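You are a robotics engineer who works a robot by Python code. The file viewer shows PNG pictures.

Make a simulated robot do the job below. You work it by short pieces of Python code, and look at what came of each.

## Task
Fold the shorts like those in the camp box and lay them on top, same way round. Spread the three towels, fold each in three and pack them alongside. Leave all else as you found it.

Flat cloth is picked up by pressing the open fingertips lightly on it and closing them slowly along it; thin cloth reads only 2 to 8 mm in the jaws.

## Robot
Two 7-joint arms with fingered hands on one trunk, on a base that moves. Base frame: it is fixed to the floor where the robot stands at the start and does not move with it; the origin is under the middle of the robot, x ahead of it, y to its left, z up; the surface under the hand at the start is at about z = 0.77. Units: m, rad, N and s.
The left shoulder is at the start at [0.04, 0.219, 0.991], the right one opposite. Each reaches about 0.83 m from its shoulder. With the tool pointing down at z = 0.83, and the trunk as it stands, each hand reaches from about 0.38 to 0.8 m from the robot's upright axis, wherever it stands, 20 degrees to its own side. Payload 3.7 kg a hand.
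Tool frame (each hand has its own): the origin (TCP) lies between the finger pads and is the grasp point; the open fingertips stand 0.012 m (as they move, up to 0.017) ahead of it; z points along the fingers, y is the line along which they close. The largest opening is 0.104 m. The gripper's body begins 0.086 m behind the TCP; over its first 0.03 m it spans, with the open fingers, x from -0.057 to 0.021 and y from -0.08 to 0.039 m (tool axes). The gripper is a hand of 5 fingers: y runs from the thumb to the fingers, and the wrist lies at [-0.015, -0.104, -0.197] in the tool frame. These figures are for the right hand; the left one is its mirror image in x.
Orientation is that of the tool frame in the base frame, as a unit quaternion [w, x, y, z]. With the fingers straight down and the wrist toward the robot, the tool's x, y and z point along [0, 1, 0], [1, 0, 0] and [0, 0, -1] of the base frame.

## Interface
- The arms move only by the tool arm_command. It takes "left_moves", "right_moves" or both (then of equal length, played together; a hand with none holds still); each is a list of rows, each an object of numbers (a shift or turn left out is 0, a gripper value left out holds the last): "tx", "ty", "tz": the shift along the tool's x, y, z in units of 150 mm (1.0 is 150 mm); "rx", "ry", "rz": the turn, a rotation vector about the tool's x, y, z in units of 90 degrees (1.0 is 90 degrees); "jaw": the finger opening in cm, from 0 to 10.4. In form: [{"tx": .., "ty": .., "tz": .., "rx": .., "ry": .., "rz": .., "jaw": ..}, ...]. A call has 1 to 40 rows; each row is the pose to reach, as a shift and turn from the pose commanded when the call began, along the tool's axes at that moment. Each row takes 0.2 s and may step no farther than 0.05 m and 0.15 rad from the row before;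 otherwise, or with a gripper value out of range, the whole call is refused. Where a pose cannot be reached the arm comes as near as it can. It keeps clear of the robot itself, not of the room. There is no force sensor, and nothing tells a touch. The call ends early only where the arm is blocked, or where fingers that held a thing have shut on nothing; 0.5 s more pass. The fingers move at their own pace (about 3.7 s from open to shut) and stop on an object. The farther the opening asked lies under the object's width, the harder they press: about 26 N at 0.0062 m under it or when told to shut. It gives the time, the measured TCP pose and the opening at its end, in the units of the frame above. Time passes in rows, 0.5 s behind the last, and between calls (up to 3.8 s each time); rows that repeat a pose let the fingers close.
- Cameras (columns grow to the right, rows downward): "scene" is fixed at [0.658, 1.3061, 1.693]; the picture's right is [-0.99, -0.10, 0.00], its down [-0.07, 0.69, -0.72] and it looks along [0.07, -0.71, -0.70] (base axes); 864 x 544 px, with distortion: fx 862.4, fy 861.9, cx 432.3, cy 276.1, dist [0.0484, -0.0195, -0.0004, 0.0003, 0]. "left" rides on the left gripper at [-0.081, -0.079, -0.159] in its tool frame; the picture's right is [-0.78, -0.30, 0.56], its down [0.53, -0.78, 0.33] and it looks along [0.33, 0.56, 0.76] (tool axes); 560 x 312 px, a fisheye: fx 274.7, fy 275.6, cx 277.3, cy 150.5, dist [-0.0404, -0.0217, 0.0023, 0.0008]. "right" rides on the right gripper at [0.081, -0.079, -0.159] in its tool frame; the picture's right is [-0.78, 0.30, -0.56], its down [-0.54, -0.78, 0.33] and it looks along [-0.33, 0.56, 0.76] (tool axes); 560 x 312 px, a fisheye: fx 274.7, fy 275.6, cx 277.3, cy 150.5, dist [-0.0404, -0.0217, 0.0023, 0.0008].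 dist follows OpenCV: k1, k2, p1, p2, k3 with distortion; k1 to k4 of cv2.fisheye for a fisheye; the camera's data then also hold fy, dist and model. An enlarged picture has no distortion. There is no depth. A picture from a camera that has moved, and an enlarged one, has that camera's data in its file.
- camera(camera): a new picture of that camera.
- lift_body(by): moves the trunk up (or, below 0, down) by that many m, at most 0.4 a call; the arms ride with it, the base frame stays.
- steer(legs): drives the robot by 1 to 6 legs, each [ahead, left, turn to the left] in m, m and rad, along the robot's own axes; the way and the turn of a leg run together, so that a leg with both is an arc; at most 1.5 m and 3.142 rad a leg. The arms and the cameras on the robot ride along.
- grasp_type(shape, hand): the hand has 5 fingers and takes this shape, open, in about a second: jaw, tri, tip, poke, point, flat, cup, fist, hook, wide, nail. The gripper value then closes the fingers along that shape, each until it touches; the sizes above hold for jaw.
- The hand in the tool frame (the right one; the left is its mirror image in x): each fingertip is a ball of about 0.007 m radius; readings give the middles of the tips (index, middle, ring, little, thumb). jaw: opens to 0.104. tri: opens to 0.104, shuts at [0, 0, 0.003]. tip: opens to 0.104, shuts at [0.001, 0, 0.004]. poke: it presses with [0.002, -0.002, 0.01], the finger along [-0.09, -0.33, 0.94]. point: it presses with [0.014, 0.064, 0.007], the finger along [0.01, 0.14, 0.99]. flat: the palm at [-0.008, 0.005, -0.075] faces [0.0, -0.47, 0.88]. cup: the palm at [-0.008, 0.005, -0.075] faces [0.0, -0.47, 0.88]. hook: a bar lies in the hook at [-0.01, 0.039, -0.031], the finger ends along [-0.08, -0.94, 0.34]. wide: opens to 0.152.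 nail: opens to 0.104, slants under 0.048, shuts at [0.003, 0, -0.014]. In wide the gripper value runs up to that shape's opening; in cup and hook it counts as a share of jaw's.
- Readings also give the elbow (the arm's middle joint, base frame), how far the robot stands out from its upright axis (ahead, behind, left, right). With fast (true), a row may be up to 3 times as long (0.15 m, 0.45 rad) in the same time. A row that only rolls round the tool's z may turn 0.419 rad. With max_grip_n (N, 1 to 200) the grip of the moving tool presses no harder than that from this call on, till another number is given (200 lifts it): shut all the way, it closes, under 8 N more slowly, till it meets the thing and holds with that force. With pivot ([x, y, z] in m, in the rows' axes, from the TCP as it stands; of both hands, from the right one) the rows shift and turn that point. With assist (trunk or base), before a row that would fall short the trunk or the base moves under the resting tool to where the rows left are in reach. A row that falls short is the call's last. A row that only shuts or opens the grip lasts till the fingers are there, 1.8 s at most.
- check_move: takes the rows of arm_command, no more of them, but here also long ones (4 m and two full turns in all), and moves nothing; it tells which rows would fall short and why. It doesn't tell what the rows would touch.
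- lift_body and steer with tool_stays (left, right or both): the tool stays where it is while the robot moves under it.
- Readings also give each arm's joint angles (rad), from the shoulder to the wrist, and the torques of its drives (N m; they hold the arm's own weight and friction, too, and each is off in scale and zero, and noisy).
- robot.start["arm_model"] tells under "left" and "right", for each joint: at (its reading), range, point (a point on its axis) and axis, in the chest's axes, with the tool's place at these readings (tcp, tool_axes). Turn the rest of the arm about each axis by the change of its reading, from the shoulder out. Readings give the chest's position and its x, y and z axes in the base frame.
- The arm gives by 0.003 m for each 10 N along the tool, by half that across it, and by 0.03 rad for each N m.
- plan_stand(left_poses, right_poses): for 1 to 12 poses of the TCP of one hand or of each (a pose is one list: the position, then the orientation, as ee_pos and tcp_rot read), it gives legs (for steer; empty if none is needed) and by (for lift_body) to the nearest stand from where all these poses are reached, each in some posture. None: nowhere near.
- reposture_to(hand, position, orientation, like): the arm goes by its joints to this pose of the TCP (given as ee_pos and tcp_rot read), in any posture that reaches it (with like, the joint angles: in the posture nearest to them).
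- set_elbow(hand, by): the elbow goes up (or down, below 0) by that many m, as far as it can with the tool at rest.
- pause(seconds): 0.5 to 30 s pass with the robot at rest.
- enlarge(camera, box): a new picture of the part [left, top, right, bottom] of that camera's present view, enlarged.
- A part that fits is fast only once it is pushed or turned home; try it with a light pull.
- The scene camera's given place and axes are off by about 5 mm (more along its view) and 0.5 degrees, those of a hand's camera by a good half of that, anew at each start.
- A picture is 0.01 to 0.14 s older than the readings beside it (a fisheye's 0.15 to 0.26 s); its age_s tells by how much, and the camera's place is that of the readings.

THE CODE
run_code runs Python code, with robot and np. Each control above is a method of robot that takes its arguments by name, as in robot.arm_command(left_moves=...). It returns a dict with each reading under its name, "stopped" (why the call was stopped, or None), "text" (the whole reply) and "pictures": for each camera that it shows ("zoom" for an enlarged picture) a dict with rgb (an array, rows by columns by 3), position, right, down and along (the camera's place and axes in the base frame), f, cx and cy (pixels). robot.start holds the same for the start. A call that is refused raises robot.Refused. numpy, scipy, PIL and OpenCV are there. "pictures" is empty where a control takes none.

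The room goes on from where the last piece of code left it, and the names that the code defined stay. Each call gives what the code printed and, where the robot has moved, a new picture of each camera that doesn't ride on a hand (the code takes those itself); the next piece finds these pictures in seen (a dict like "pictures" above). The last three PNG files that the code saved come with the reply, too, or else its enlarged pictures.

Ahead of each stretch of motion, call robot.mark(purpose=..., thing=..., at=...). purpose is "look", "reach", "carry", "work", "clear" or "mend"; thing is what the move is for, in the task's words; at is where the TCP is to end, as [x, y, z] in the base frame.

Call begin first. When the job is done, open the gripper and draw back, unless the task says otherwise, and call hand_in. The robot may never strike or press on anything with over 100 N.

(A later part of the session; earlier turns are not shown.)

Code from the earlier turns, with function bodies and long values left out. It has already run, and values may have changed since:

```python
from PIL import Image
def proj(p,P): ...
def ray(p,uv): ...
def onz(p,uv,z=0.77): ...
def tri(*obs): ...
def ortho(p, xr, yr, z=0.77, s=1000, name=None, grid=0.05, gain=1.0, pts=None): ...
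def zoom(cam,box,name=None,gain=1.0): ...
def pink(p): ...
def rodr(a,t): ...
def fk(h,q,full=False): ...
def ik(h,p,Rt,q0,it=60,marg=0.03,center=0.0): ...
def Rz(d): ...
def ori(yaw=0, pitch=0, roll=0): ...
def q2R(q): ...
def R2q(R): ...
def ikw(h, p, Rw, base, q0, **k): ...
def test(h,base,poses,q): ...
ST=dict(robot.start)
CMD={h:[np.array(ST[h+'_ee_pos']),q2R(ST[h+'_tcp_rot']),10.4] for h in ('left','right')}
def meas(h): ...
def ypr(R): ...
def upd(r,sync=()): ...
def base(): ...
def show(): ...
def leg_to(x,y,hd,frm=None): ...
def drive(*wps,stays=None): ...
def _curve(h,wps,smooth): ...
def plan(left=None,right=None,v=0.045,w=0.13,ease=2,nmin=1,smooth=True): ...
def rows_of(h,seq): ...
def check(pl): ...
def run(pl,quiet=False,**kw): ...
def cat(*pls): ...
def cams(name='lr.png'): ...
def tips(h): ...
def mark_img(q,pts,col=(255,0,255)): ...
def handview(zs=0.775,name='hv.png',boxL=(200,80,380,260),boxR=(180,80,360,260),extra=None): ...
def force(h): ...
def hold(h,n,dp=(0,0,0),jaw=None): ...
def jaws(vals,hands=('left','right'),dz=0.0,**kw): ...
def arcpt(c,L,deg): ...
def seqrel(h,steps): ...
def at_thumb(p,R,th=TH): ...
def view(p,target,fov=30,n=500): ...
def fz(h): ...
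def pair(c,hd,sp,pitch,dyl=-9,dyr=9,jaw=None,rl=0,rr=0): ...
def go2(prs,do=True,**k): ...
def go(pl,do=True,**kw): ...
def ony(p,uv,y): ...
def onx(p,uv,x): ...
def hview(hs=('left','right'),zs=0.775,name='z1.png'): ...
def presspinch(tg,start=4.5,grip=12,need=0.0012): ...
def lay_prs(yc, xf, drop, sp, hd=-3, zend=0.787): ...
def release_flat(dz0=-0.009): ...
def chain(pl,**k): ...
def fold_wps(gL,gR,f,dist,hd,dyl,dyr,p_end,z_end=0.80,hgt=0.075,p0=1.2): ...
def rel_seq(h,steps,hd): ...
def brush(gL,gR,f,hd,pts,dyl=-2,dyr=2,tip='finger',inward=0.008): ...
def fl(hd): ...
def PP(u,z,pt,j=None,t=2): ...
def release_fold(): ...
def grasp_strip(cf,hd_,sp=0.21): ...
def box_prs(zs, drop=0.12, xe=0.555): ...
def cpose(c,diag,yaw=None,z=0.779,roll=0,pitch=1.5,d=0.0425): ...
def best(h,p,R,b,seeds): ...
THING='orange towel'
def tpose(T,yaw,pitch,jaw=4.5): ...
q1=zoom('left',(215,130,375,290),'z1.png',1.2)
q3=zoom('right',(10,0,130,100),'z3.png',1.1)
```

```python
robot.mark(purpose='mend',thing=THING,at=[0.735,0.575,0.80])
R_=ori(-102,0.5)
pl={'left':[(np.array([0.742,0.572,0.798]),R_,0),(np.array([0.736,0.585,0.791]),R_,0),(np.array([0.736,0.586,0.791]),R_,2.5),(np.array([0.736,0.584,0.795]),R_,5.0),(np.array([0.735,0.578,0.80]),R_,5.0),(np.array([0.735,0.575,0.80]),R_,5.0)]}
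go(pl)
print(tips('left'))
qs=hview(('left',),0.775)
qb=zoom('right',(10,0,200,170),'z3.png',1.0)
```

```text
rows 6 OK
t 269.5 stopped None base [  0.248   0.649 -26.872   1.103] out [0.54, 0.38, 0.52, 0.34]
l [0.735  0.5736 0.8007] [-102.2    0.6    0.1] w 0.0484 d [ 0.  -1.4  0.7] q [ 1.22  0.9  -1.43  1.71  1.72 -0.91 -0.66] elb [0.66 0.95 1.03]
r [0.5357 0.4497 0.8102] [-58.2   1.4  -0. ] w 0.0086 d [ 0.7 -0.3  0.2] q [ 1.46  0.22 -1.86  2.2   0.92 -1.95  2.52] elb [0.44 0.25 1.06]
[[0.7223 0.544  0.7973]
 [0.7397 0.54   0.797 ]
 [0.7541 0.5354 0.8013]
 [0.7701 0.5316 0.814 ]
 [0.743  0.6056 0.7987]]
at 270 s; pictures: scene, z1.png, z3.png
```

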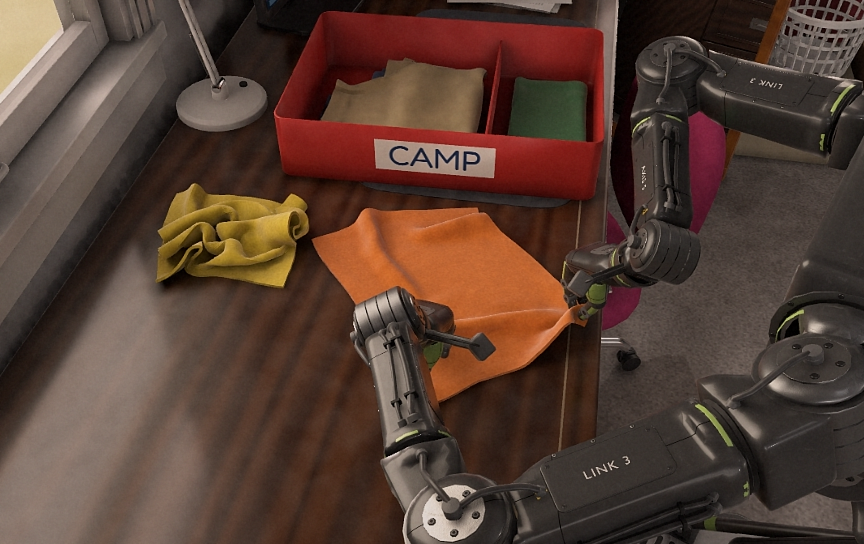

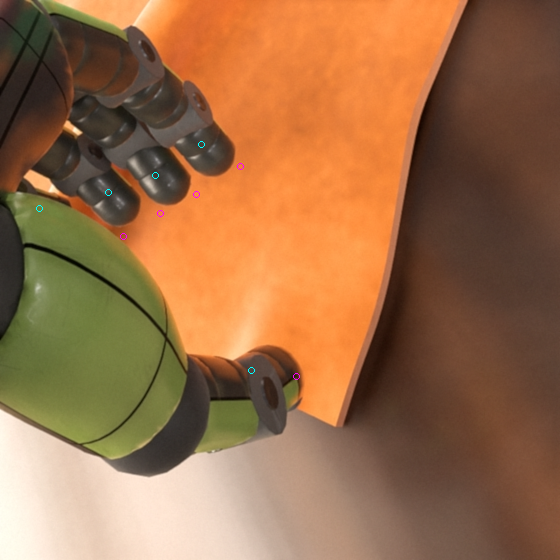

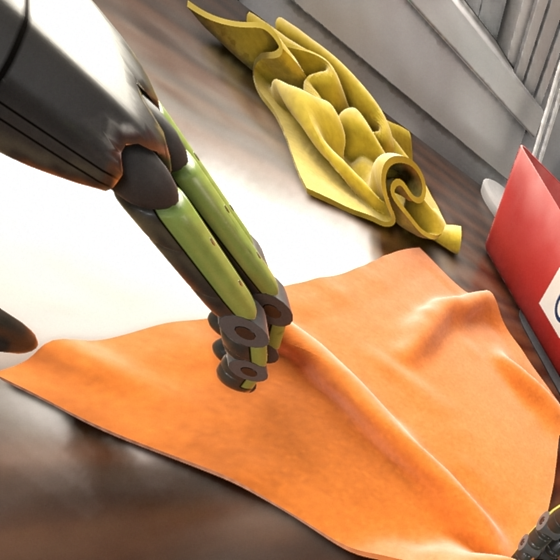

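```python
Bc=onz(qs['left'],(341,425),0.773); e1=onz(qs['left'],(392,250),0.773); e2=onz(qs['left'],(303,414),0.773)
ang=lambda d:np.degrees(np.arctan2(d[1],d[0]))
print(Bc,ang(e1-Bc),ang(e2-Bc))
dg=-98
T=Bc+0.016*np.array([np.cos(np.radians(dg)),np.sin(np.radians(dg)),0]); 
RB=ori(-98,0.8); pB=T+0.033*np.array([np.cos(np.radians(-98)),np.sin(np.radians(-98)),0]); pB[2]=0.779; print(T,pB)
```

```text
[0.7403 0.6216 0.773 ] -145.87423241202896 -47.374325847557536
[0.738  0.6058 0.773 ] [0.7334 0.5731 0.779 ]
at 270 s; pictures: none, as the robot has not moved
```

```python
robot.mark(purpose='reach',thing=THING,at=pB.tolist())
presspinch({'left':(pB,RB)},start=5.0,grip=12)
qs=hview(('left',),0.775)
qb=zoom('right',(10,0,200,170),'z3.png',1.0)
```

```text
give {'left': np.float64(4.4)} {'left': np.float64(0.7834)}
t 272.3 stopped None base [  0.248   0.649 -26.872   1.103] out [0.54, 0.38, 0.52, 0.34]
l [0.7331 0.5703 0.782 ] [-98.1   1.4   0.1] w 0.0176 d [-0.3 -2.8  3.5] q [ 1.18  0.9  -1.44  1.72  1.66 -0.83 -0.58] elb [0.66 0.95 1.02]
r [0.5357 0.45   0.8102] [-58.2   1.4  -0. ] w 0.0086 d [0.7 0.  0.2] q [ 1.46  0.22 -1.86  2.2   0.92 -1.95  2.52] elb [0.44 0.25 1.06]
left [[-0.0064, 0.0122, 0.0033], [0.0108, 0.0141, 0.0024], [0.0265, 0.0111, 0.0004], [0.0429, 0.0148, -0.0121], [-0.001, -0.0049, -0.0009]]
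at 272 s; pictures: scene, z1.png, z3.png
```

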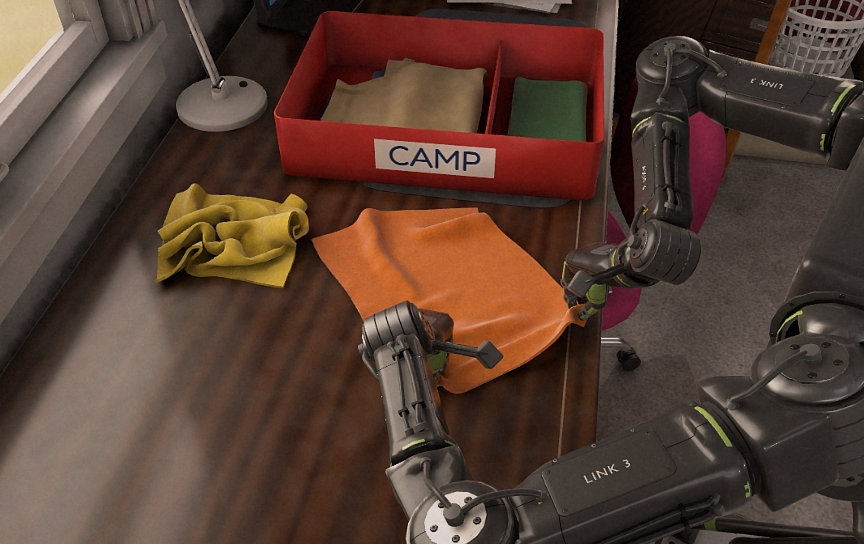

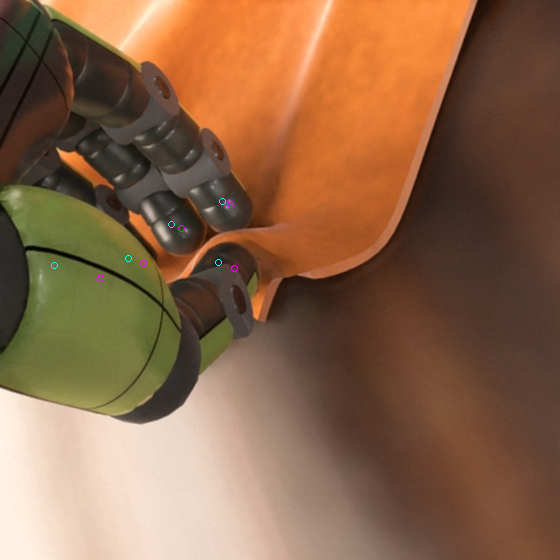

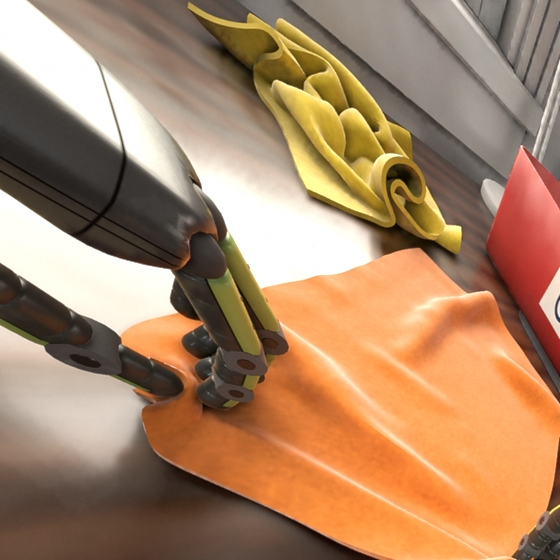

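```python
robot.mark(purpose='work',thing=THING,at=[0.667,0.345,1.26])
prs=[pair((0.634,0.512,0.825),-58,0.233,3,-40,3),pair((0.665,0.49,1.0),-47,0.235,15,-35,12),pair((0.72,0.45,1.26),-27,0.235,32,-28,18)]
go2(prs,v=[0.018,0.04,0.045],ease=1)
print(ST['left_fingertips'],ST['right_fingertips'])
a,b=cams()
```

```text
rows 15 OK
t 276.6 stopped None base [  0.248   0.648 -26.872   1.103] out [0.55, 0.38, 0.53, 0.47]
l [0.7727 0.5537 1.2603] [-55.1  32.    0. ] w 0.0112 d [-0.6 -1.   0.3] q [ 1.96  0.9  -1.13  1.8   1.42 -1.16  0.54] elb [0.66 0.95 1.19]
r [0.6662 0.3456 1.2596] [-9.2 32.   0. ] w 0.0085 d [-0.5  0.3 -0.4] q [ 2.31  0.71 -1.56  1.84  1.28 -1.13  1.02] elb [0.26 0.18 1.28]
[[-0.0064, 0.0122, 0.0033], [0.0116, 0.0114, 0.0036], [0.0269, 0.0066, 0.0], [0.0433, 0.0093, -0.0117], [0.0, -0.0042, -0.0007]] [[0.006, 0.0136, 0.0041], [-0.0114, 0.0102, 0.0031], [-0.0283, 0.0062, 0.0001], [-0.0415, 0.0078, -0.0113], [0.0041, -0.0057, 0.0011]]
at 278 s; pictures: scene, lr.png
```

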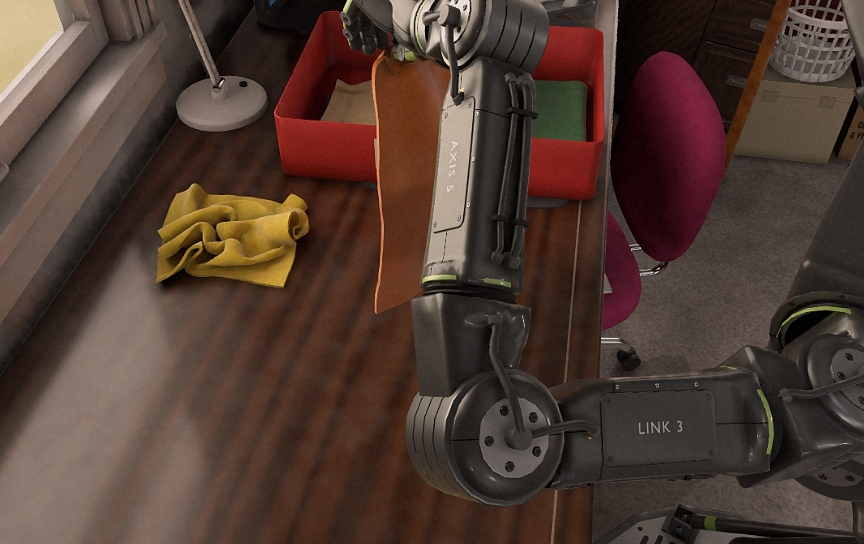

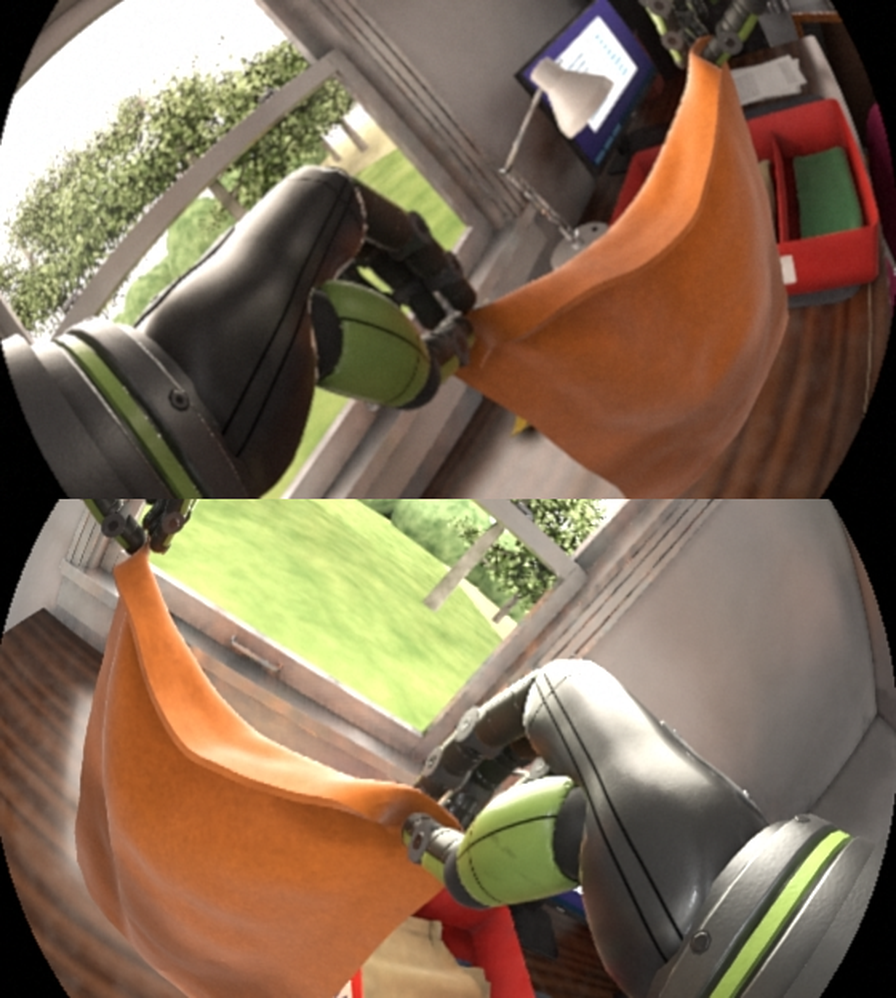

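```python
p=seen['scene']; print(ony(p,(375,311),0.57),ony(p,(375,311),0.59))
robot.mark(purpose='carry',thing=THING,at=[0.75,0.59,1.26])
r=drive((0.243,0.70,-3)); show()
a,b=cams()
p=robot.camera(camera='scene')['pictures']['scene']
```

```text
[0.8063 0.57   0.9018] [0.8023 0.59   0.9233]
t 280.1 stopped None base [ 0.245  0.697 -2.693  1.103] out [0.55, 0.38, 0.53, 0.47]
l [0.7632 0.8229 1.2603] [-31.2  31.9   0.1] w 0.011 d [0. 0. 0.] q [ 1.96  0.9  -1.13  1.8   1.42 -1.16  0.54] elb [0.5  1.14 1.19]
r [0.7507 0.5896 1.2589] [14.6 32.   0.1] w 0.0085 d [0. 0. 0.] q [ 2.31  0.71 -1.56  1.84  1.28 -1.13  1.02] elb [0.45 0.28 1.27]
at 282 s; pictures: scene, lr.png
```

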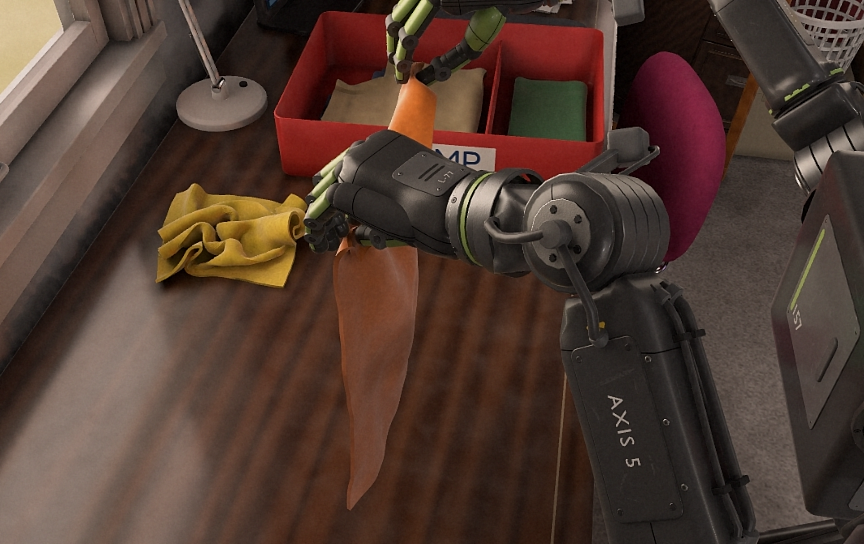

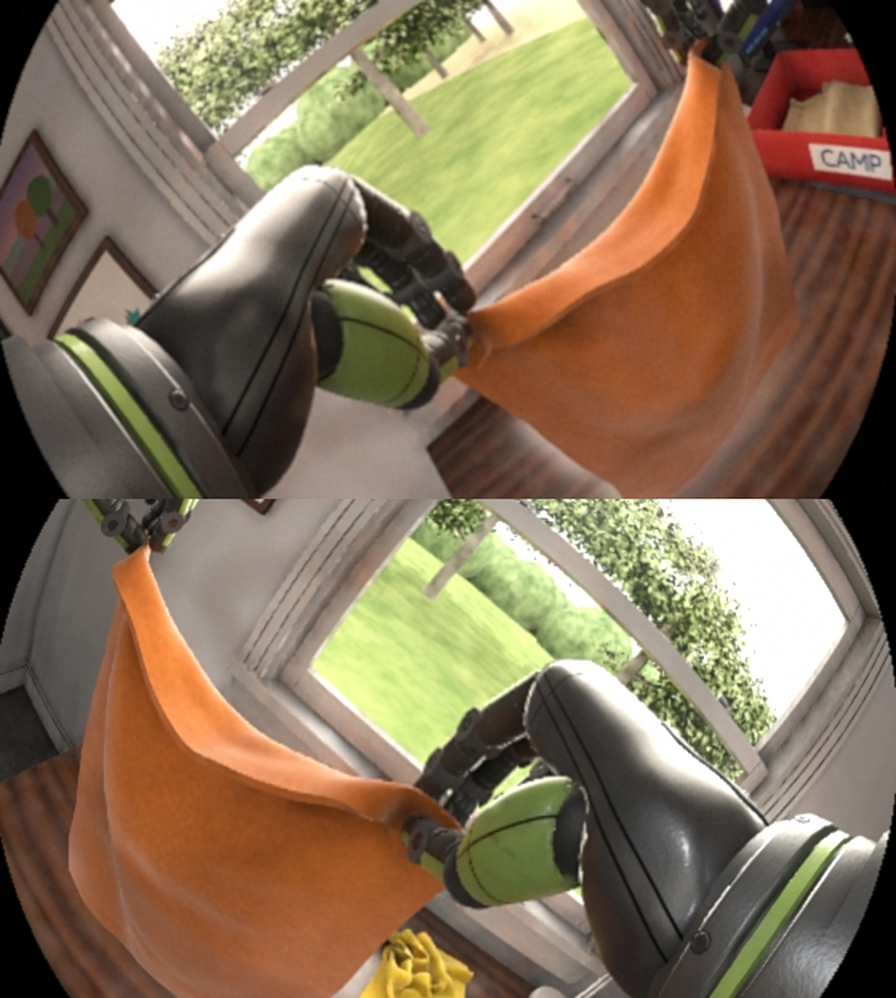

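```python
p=seen['scene']
def moved(pic,b0,b1):
    R=Rz(b1[2]-b0[2]); o=dict(pic); c0=np.array([b0[0],b0[1],0]);c1=np.array([b1[0],b1[1],0])
    o['position']=R@(np.array(pic['position'])-c0)+c1
    for k in ('right','down','along'): o[k]=R@np.array(pic[k])
    return o
print(tri((moved(p,(0.248,0.648,-26.87),(0.245,0.697,-2.69)),(375,311)),(p,(350,510))))
print(ony(p,(350,510),0.84),ony(p,(350,510),0.82))
def lay2(yc,xf,drop,sp,tl=1.0,tr=0.67,hd=-3,zend=0.787):
    f=np.array([np.cos(np.radians(hd)),np.sin(np.radians(hd))]); c0=np.array([xf,yc]); zt=0.774+drop
    P=lambda back,z:(*(c0-back*f),z)
    W=[(0.10,zt+0.06,40,20),(0.0,zt+0.02,44,16),(0.015,zt-0.005,41,17),(0.06,zt-0.04,34,20),(0.20,zt-0.175,20,28),(drop-0.085,0.855,7,38),(drop-0.025,zend+0.01,2,42)]
    return [pair(P(bk,z),hd,sp-(0.004 if i==0 else 0),pt,-t*tl,t*tr) for i,(bk,z,pt,t) in enumerate(W)]
go2(lay2(0.69,0.968,0.395,0.25),do=False,v=[0.04,0.03,0.015,0.025,0.035,0.035,0.025])
```

```text
(array([0.7918, 0.8453, 0.8914]), [0.0011, 0.0011])
[0.7926 0.84   0.8843] [0.7984 0.82   0.8495]
rows 27 OK
at 285 s; pictures: scene
```

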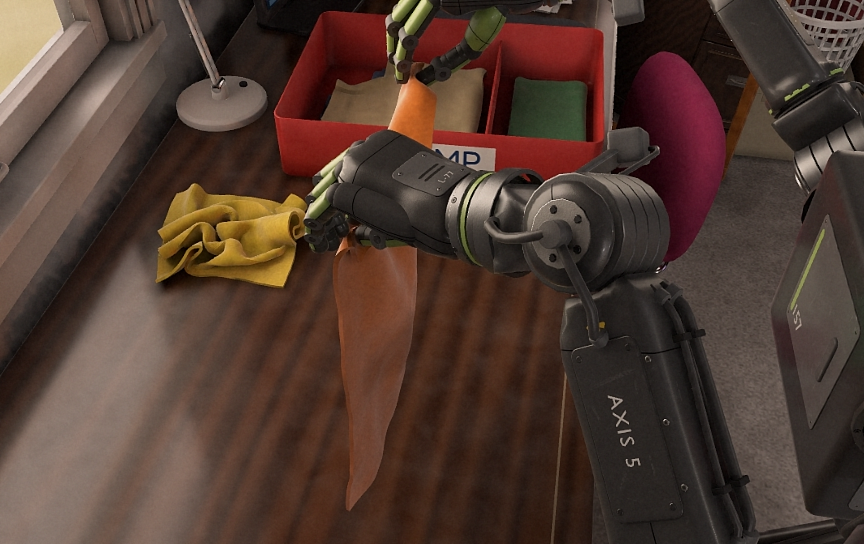

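```python
prs=lay2(0.69,0.962,0.39,0.25)
robot.mark(purpose='work',thing=THING,at=prs[-1][1][0].tolist())
go2(prs,v=[0.04,0.03,0.015,0.025,0.035,0.035,0.025])
a,b=cams()
qs=hview(('left','right'),0.775)
```

```text
rows 26 OK
t 290.5 stopped None base [ 0.244  0.699 -2.693  1.103] out [0.41, 0.38, 0.57, 0.51]
l [0.6039 0.8359 0.7969] [-44.9   1.9  -0.2] w 0.0052 d [-0.1  2.  -0.1] q [ 1.18  1.18 -1.62  2.37  0.75 -0.82  0.69] elb [0.44 1.19 1.05]
r [0.5903 0.5857 0.7973] [25.3  2.   0.2] w 0.0083 d [-0.7  1.4  0.3] q [ 1.51  0.83 -2.02  2.42  0.46 -1.1   1.44] elb [0.49 0.25 1.08]
at 291 s; pictures: scene, lr.png, z1.png
```

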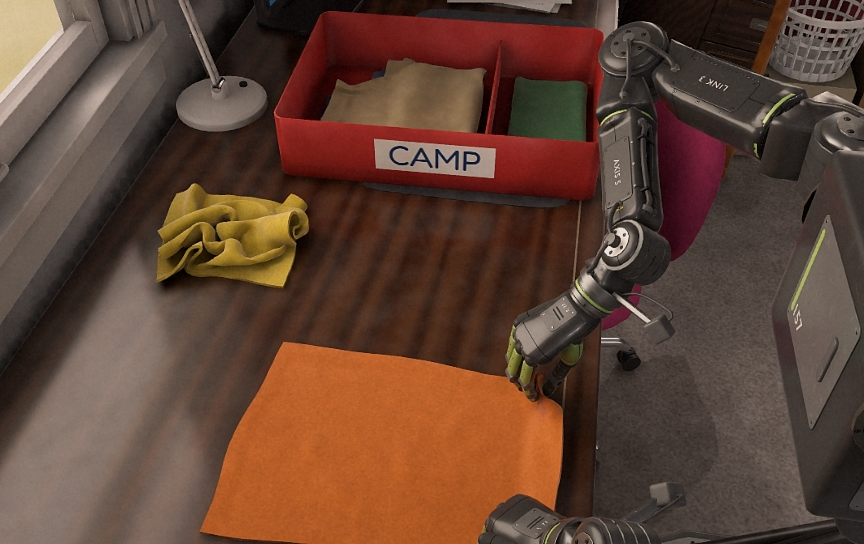

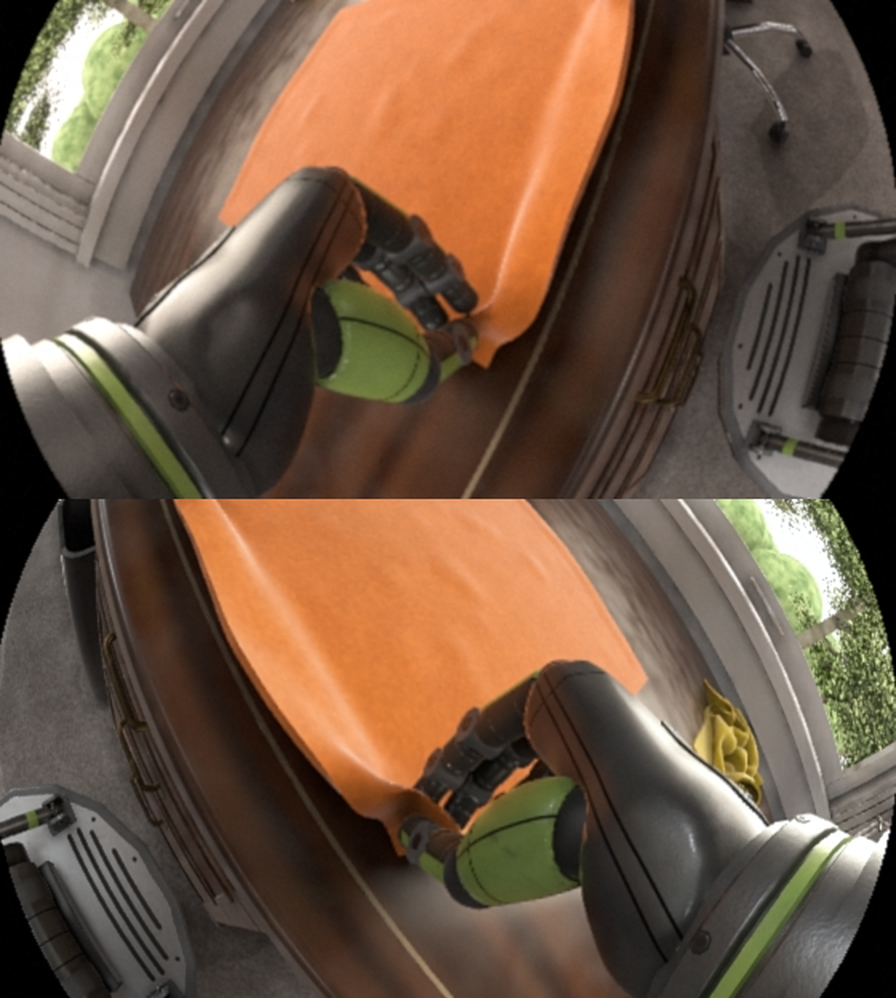

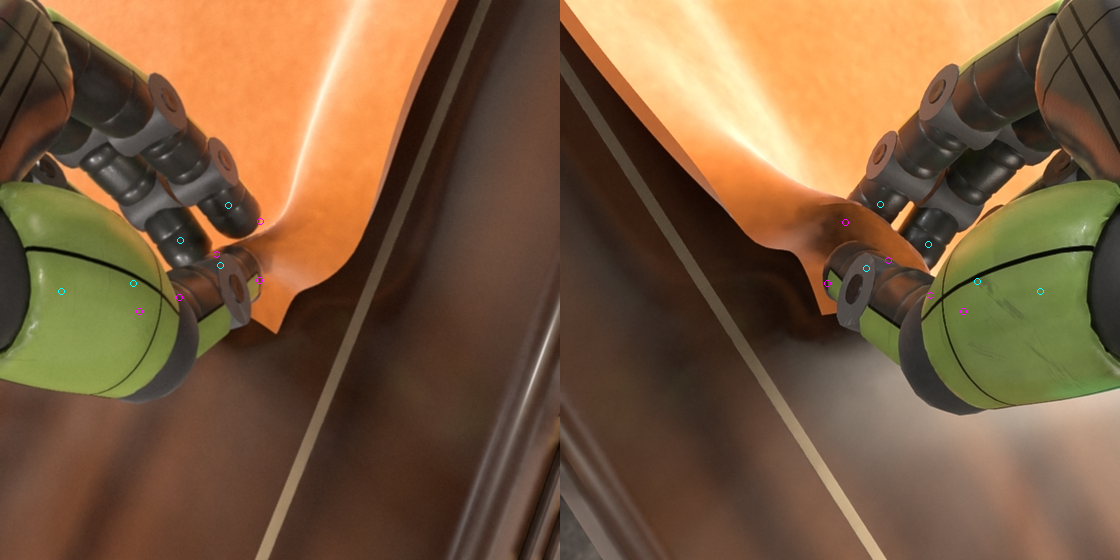

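```python
p=seen['scene']; FR=onz(p,(283,342),0.773); FL=onz(p,(200,531),0.773); print(FR,FL,np.linalg.norm(FL-FR),ang(FL-FR)-90)
hd=-3.0; f,l=fl(hd); cF=(FL+FR)/2; cF[2]=0
c0=cF-0.134*f; sp=0.25
pr=PP(-0.012,0.875,1.2,5.0)
mid=pair(c0-0.15*f+[0,0,0.875],hd,0.25,1.5,-22,14,5.0)
robot.mark(purpose='clear',thing=THING,at=pr[1][0].tolist())
go(chain(release_flat(),left=[mid[0],pr[0]],right=[mid[1],pr[1]],ease=1))
a,b=cams()
p=robot.camera(camera='scene')['pictures']['scene']
ims=[np.array(ortho(x,(0.48,1.02),(0.5,0.92),z=0.773,s=1000,gain=1.1)) for x in (p,a,b)]
Image.fromarray(np.hstack(ims)).save('o.png')
```

```text
[0.9508 0.5231 0.773 ] [0.9803 0.8199 0.773 ] 0.2982993697742654 -5.682712665828063
rows 14 OK
t 294.4 stopped None base [ 0.246  0.698 -2.693  1.103] out [0.64, 0.38, 0.46, 0.45]
l [0.826  0.8062 0.876 ] [-5.1  1.1 -0.3] w 0.0481 d [-0.3  2.2  1. ] q [ 1.41  0.66 -1.45  1.7   0.87 -1.26  1.08] elb [0.56 1.08 1.06]
r [0.8123 0.557  0.8764] [-1.   1.1  0.1] w 0.049 d [-0.9  2.7  1.4] q [ 1.71  0.58 -1.85  1.69  1.   -1.08  1.29] elb [0.54 0.31 1.14]
at 294 s; pictures: scene, lr.png, o.png
```

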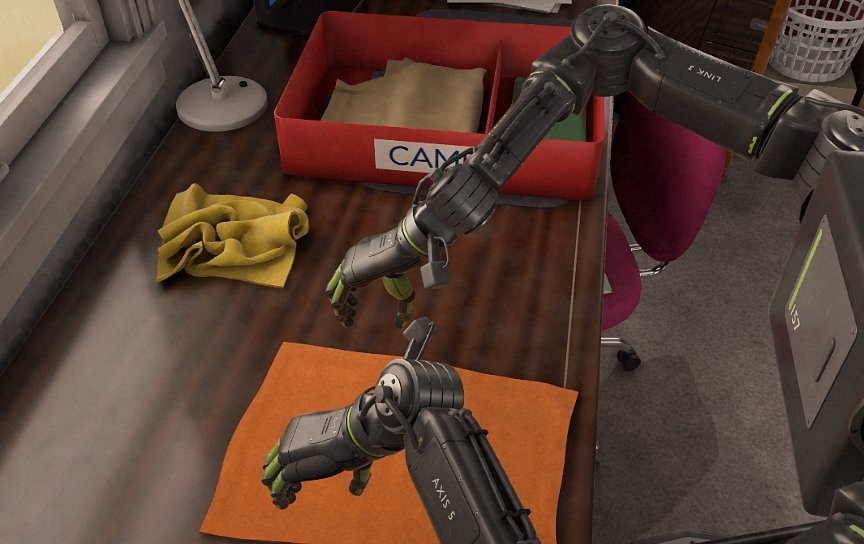

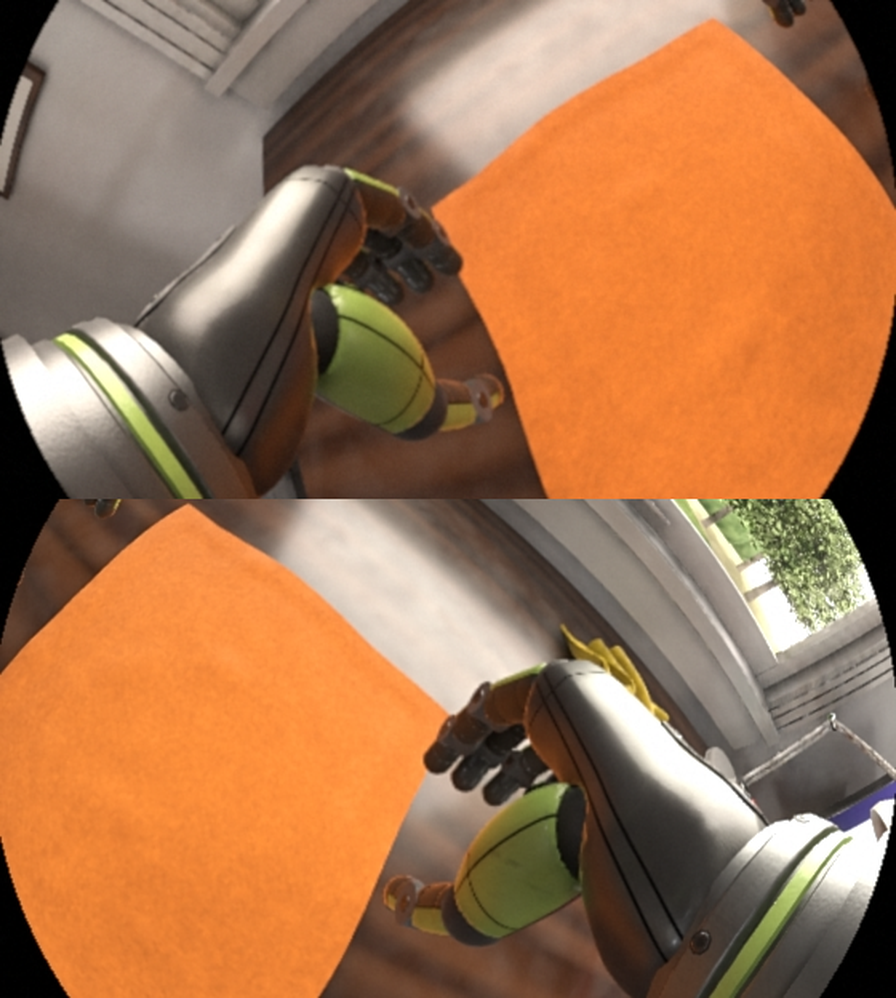

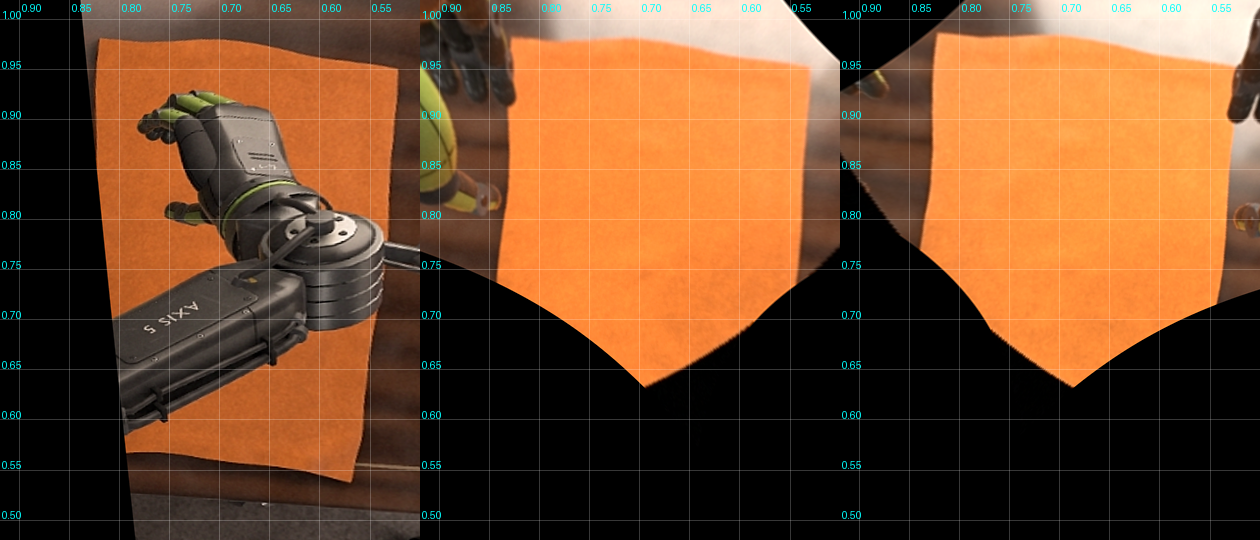

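```python
NR=onz(p,(578,391),0.773); print(NR, ang(FR-NR), np.linalg.norm(FR-NR))
hd=-5.8; f,l=fl(hd); sp=0.245
c0=np.array([0.830,0.6805,0])
pr=PP(0,0.779,1.2,5.0)
robot.mark(purpose='reach',thing=THING,at=pr[1][0].tolist())
if go2([PP(0,0.805,1.2,5.0)],v=0.028,ease=1):
    presspinch({'left':pr[0][:2],'right':pr[1][:2]},start=5.0,grip=11)
qs=hview(('left','right'),0.775)
```

```text
[0.5375 0.5683 0.773 ] -6.237370162033893 0.4157776349274393
rows 4 OK
t 296.3 stopped None base [ 0.246  0.698 -2.693  1.103] out [0.66, 0.38, 0.45, 0.43]
l [0.842  0.8043 0.8049] [-7.9  1.1 -0.1] w 0.0481 d [-0.4  1.9 -0.1] q [ 1.3   0.62 -1.51  1.57  0.79 -1.08  1.04] elb [0.56 1.07 1.03]
r [0.8184 0.5605 0.806 ] [-3.5  1.   0. ] w 0.049 d [0.8 1.9 1. ] q [ 1.57  0.52 -1.9   1.61  0.86 -1.02  1.41] elb [0.55 0.32 1.1 ]
give {'left': np.float64(4.7), 'right': np.float64(3.7)} {'left': np.float64(0.7837), 'right': np.float64(0.7827)}
t 299.5 stopped None base [ 0.245  0.698 -2.693  1.108] out [0.65, 0.38, 0.45, 0.43]
l [0.8443 0.8036 0.7819] [-7.8  1.5 -0.2] w 0.0205 d [1.9 1.2 3.4] q [ 1.25  0.6  -1.52  1.53  0.73 -1.03  1.05] elb [0.56 1.06 1.02]
r [0.8181 0.5609 0.781 ] [-3.4  1.1  0. ] w 0.0185 d [0.5 2.3 2.5] q [ 1.52  0.5  -1.92  1.57  0.8  -0.99  1.44] elb [0.55 0.33 1.09]
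left [[-0.0055, 0.0141, 0.0033], [0.0113, 0.0171, 0.0027], [0.0278, 0.0135, 0.0003], [0.0432, 0.0156, -0.012], [-0.0019, -0.0066, -0.0001]]
right [[0.0057, 0.0125, 0.0026], [-0.011, 0.0137, 0.0015], [-0.0282, 0.0121, 0.0002], [-0.0416, 0.0143, -0.0122], [0.001, -0.0063, 0.0006]]
at 300 s; pictures: scene, z1.png
```

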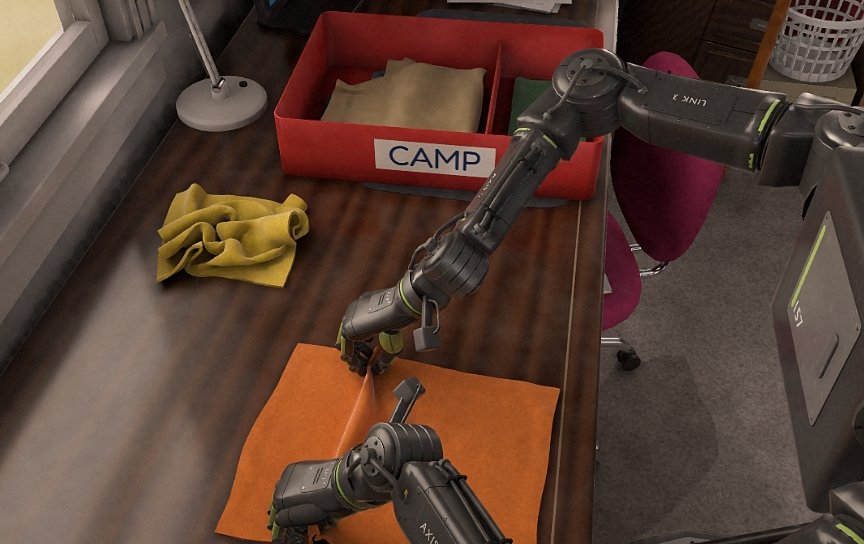

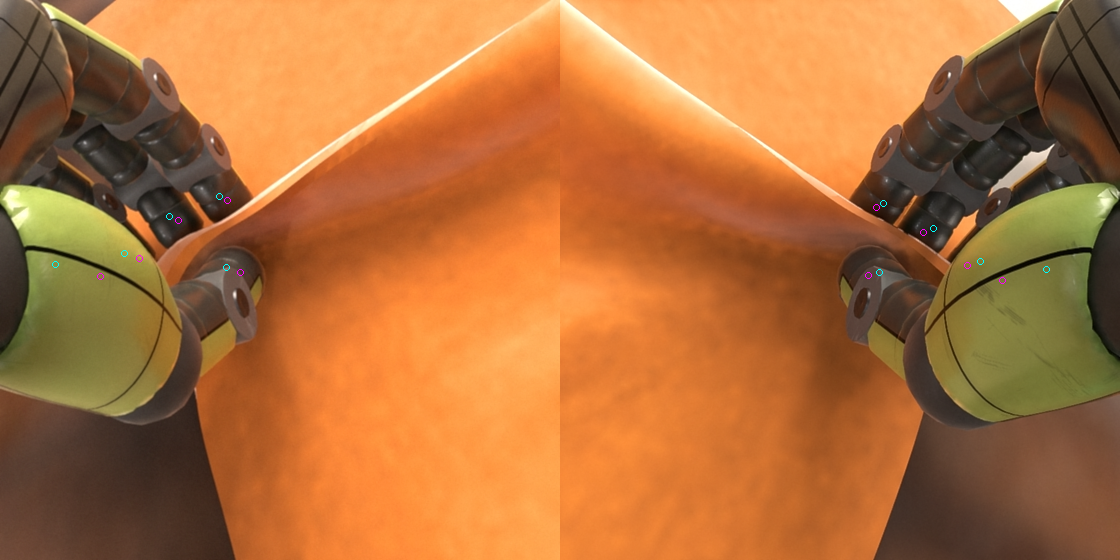

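```python
sp=0.247
prs=[PP(-0.005,0.81,1),PP(-0.03,0.93,3),PP(0,1.055,6)]
robot.mark(purpose='work',thing=THING,at=prs[-1][1][0].tolist())
go2(prs,v=[0.02,0.035,0.03],ease=1)
a,b=cams()
q=zoom('scene',(180,230,680,544),'z1.png',1.3)
```

```text
rows 11 OK
t 302.5 stopped None base [ 0.246  0.698 -2.693  1.108] out [0.65, 0.38, 0.46, 0.44]
l [0.8425 0.8051 1.0554] [-7.7  6.  -0.1] w 0.0135 d [0.  1.7 0.4] q [ 1.69  0.62 -1.31  1.61  1.1  -1.42  0.88] elb [0.57 1.07 1.15]
r [0.8181 0.5598 1.0555] [-3.6  5.7 -0.3] w 0.0108 d [0.6 2.2 0.5] q [ 1.97  0.56 -1.69  1.64  1.24 -1.31  1.15] elb [0.52 0.31 1.22]
at 305 s; pictures: scene, lr.png, z1.png
```

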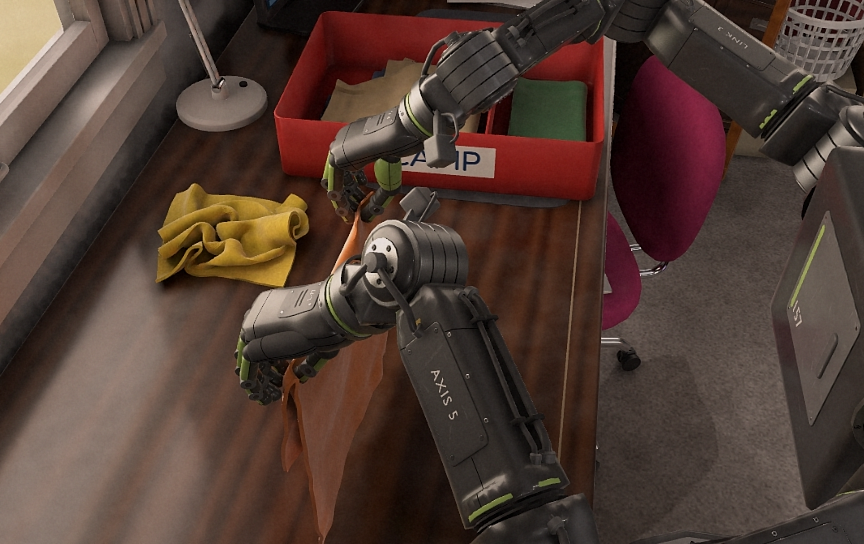

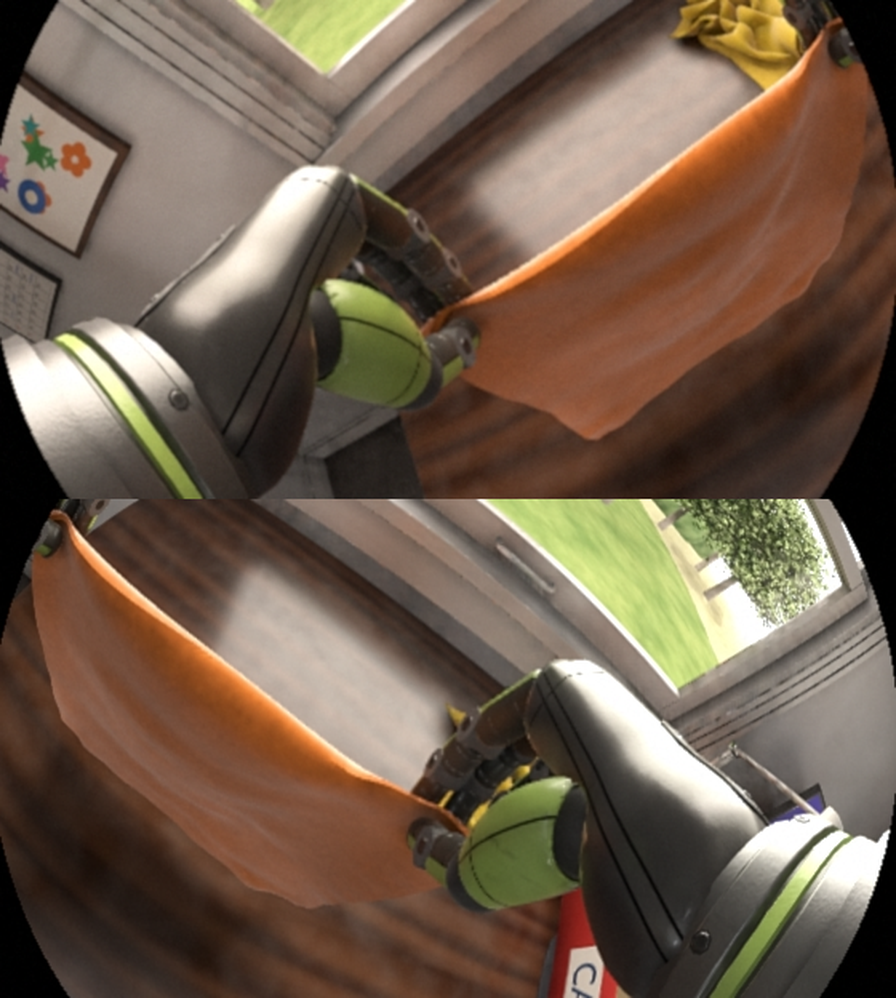

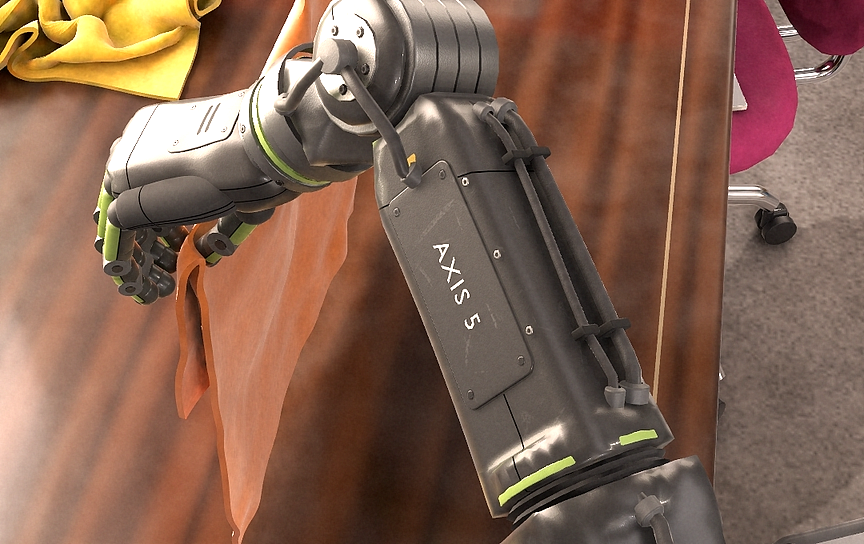

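```python
qa=zoom('left',(280,20,560,300),'z1.png',1.3); qb=zoom('right',(0,0,290,290),'z2.png',1.3)
ims=[np.array(ortho(x,(0.72,0.95),(0.48,0.88),z=0.785,s=1400,gain=1.3)) for x in (qa,qb)]
Image.fromarray(np.hstack(ims)).save('o.png')
print(tri((a,(596/1.6,438/1.6)),(b,(62/1.6,216/1.6))), tri((a,(835/1.6,250/1.6)),(b,(310/1.6,408/1.6))))
```

```text
(array([0.808 , 0.8055, 0.8916]), [0.017, 0.017]) (array([0.8   , 0.5362, 0.809 ]), [0.013, 0.013])
at 307 s; pictures: z1.png, z2.png, o.png
```

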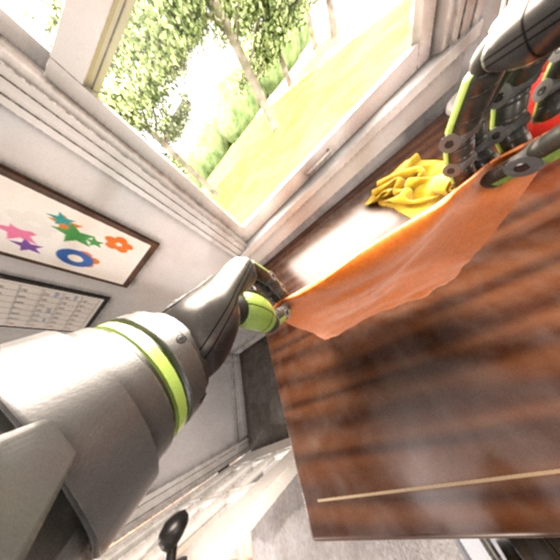

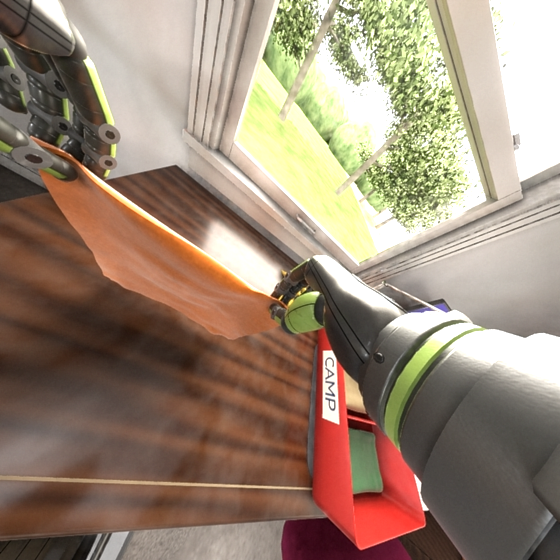

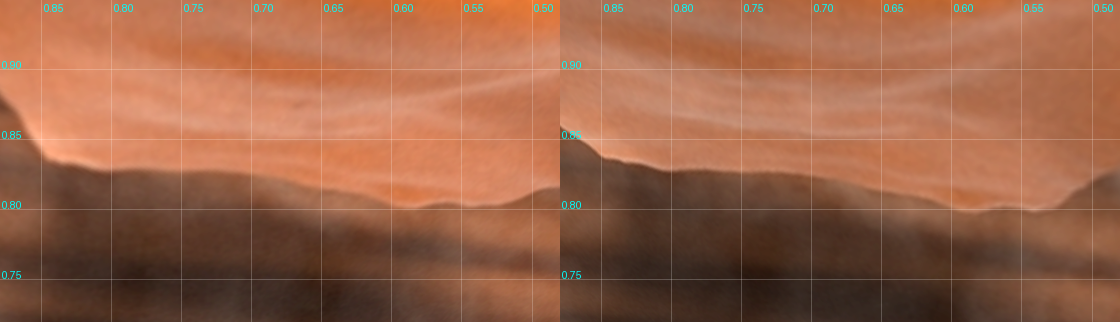

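```python
prs=[PP(-0.02,1.036,5),PP(-0.06,1.014,4),PP(-0.12,0.959,2),PP(-0.168,0.907,0)]
robot.mark(purpose='work',thing=THING,at=prs[-1][1][0].tolist())
go2(prs,v=[0.02,0.025,0.025,0.022],ease=1)
a,b=cams()
q=zoom('scene',(250,300,640,544),'z1.png',1.3)
```

```text
rows 11 OK
t 309.6 stopped None base [ 0.244  0.699 -2.693  1.108] out [0.48, 0.38, 0.52, 0.47]
l [0.6752 0.8226 0.9069] [-7.9 -0.   0. ] w 0.0131 d [-0.1  2.3 -0.1] q [ 1.43  0.89 -1.43  2.3   0.9  -1.49  1.32] elb [0.52 1.14 1.08]
r [0.6509 0.5766 0.9079] [-3.9  0.2  0. ] w 0.0106 d [0.5 2.  0.9] q [ 1.81  0.68 -1.83  2.3   0.98 -1.44  1.73] elb [0.52 0.28 1.16]
at 310 s; pictures: scene, lr.png, z1.png
```

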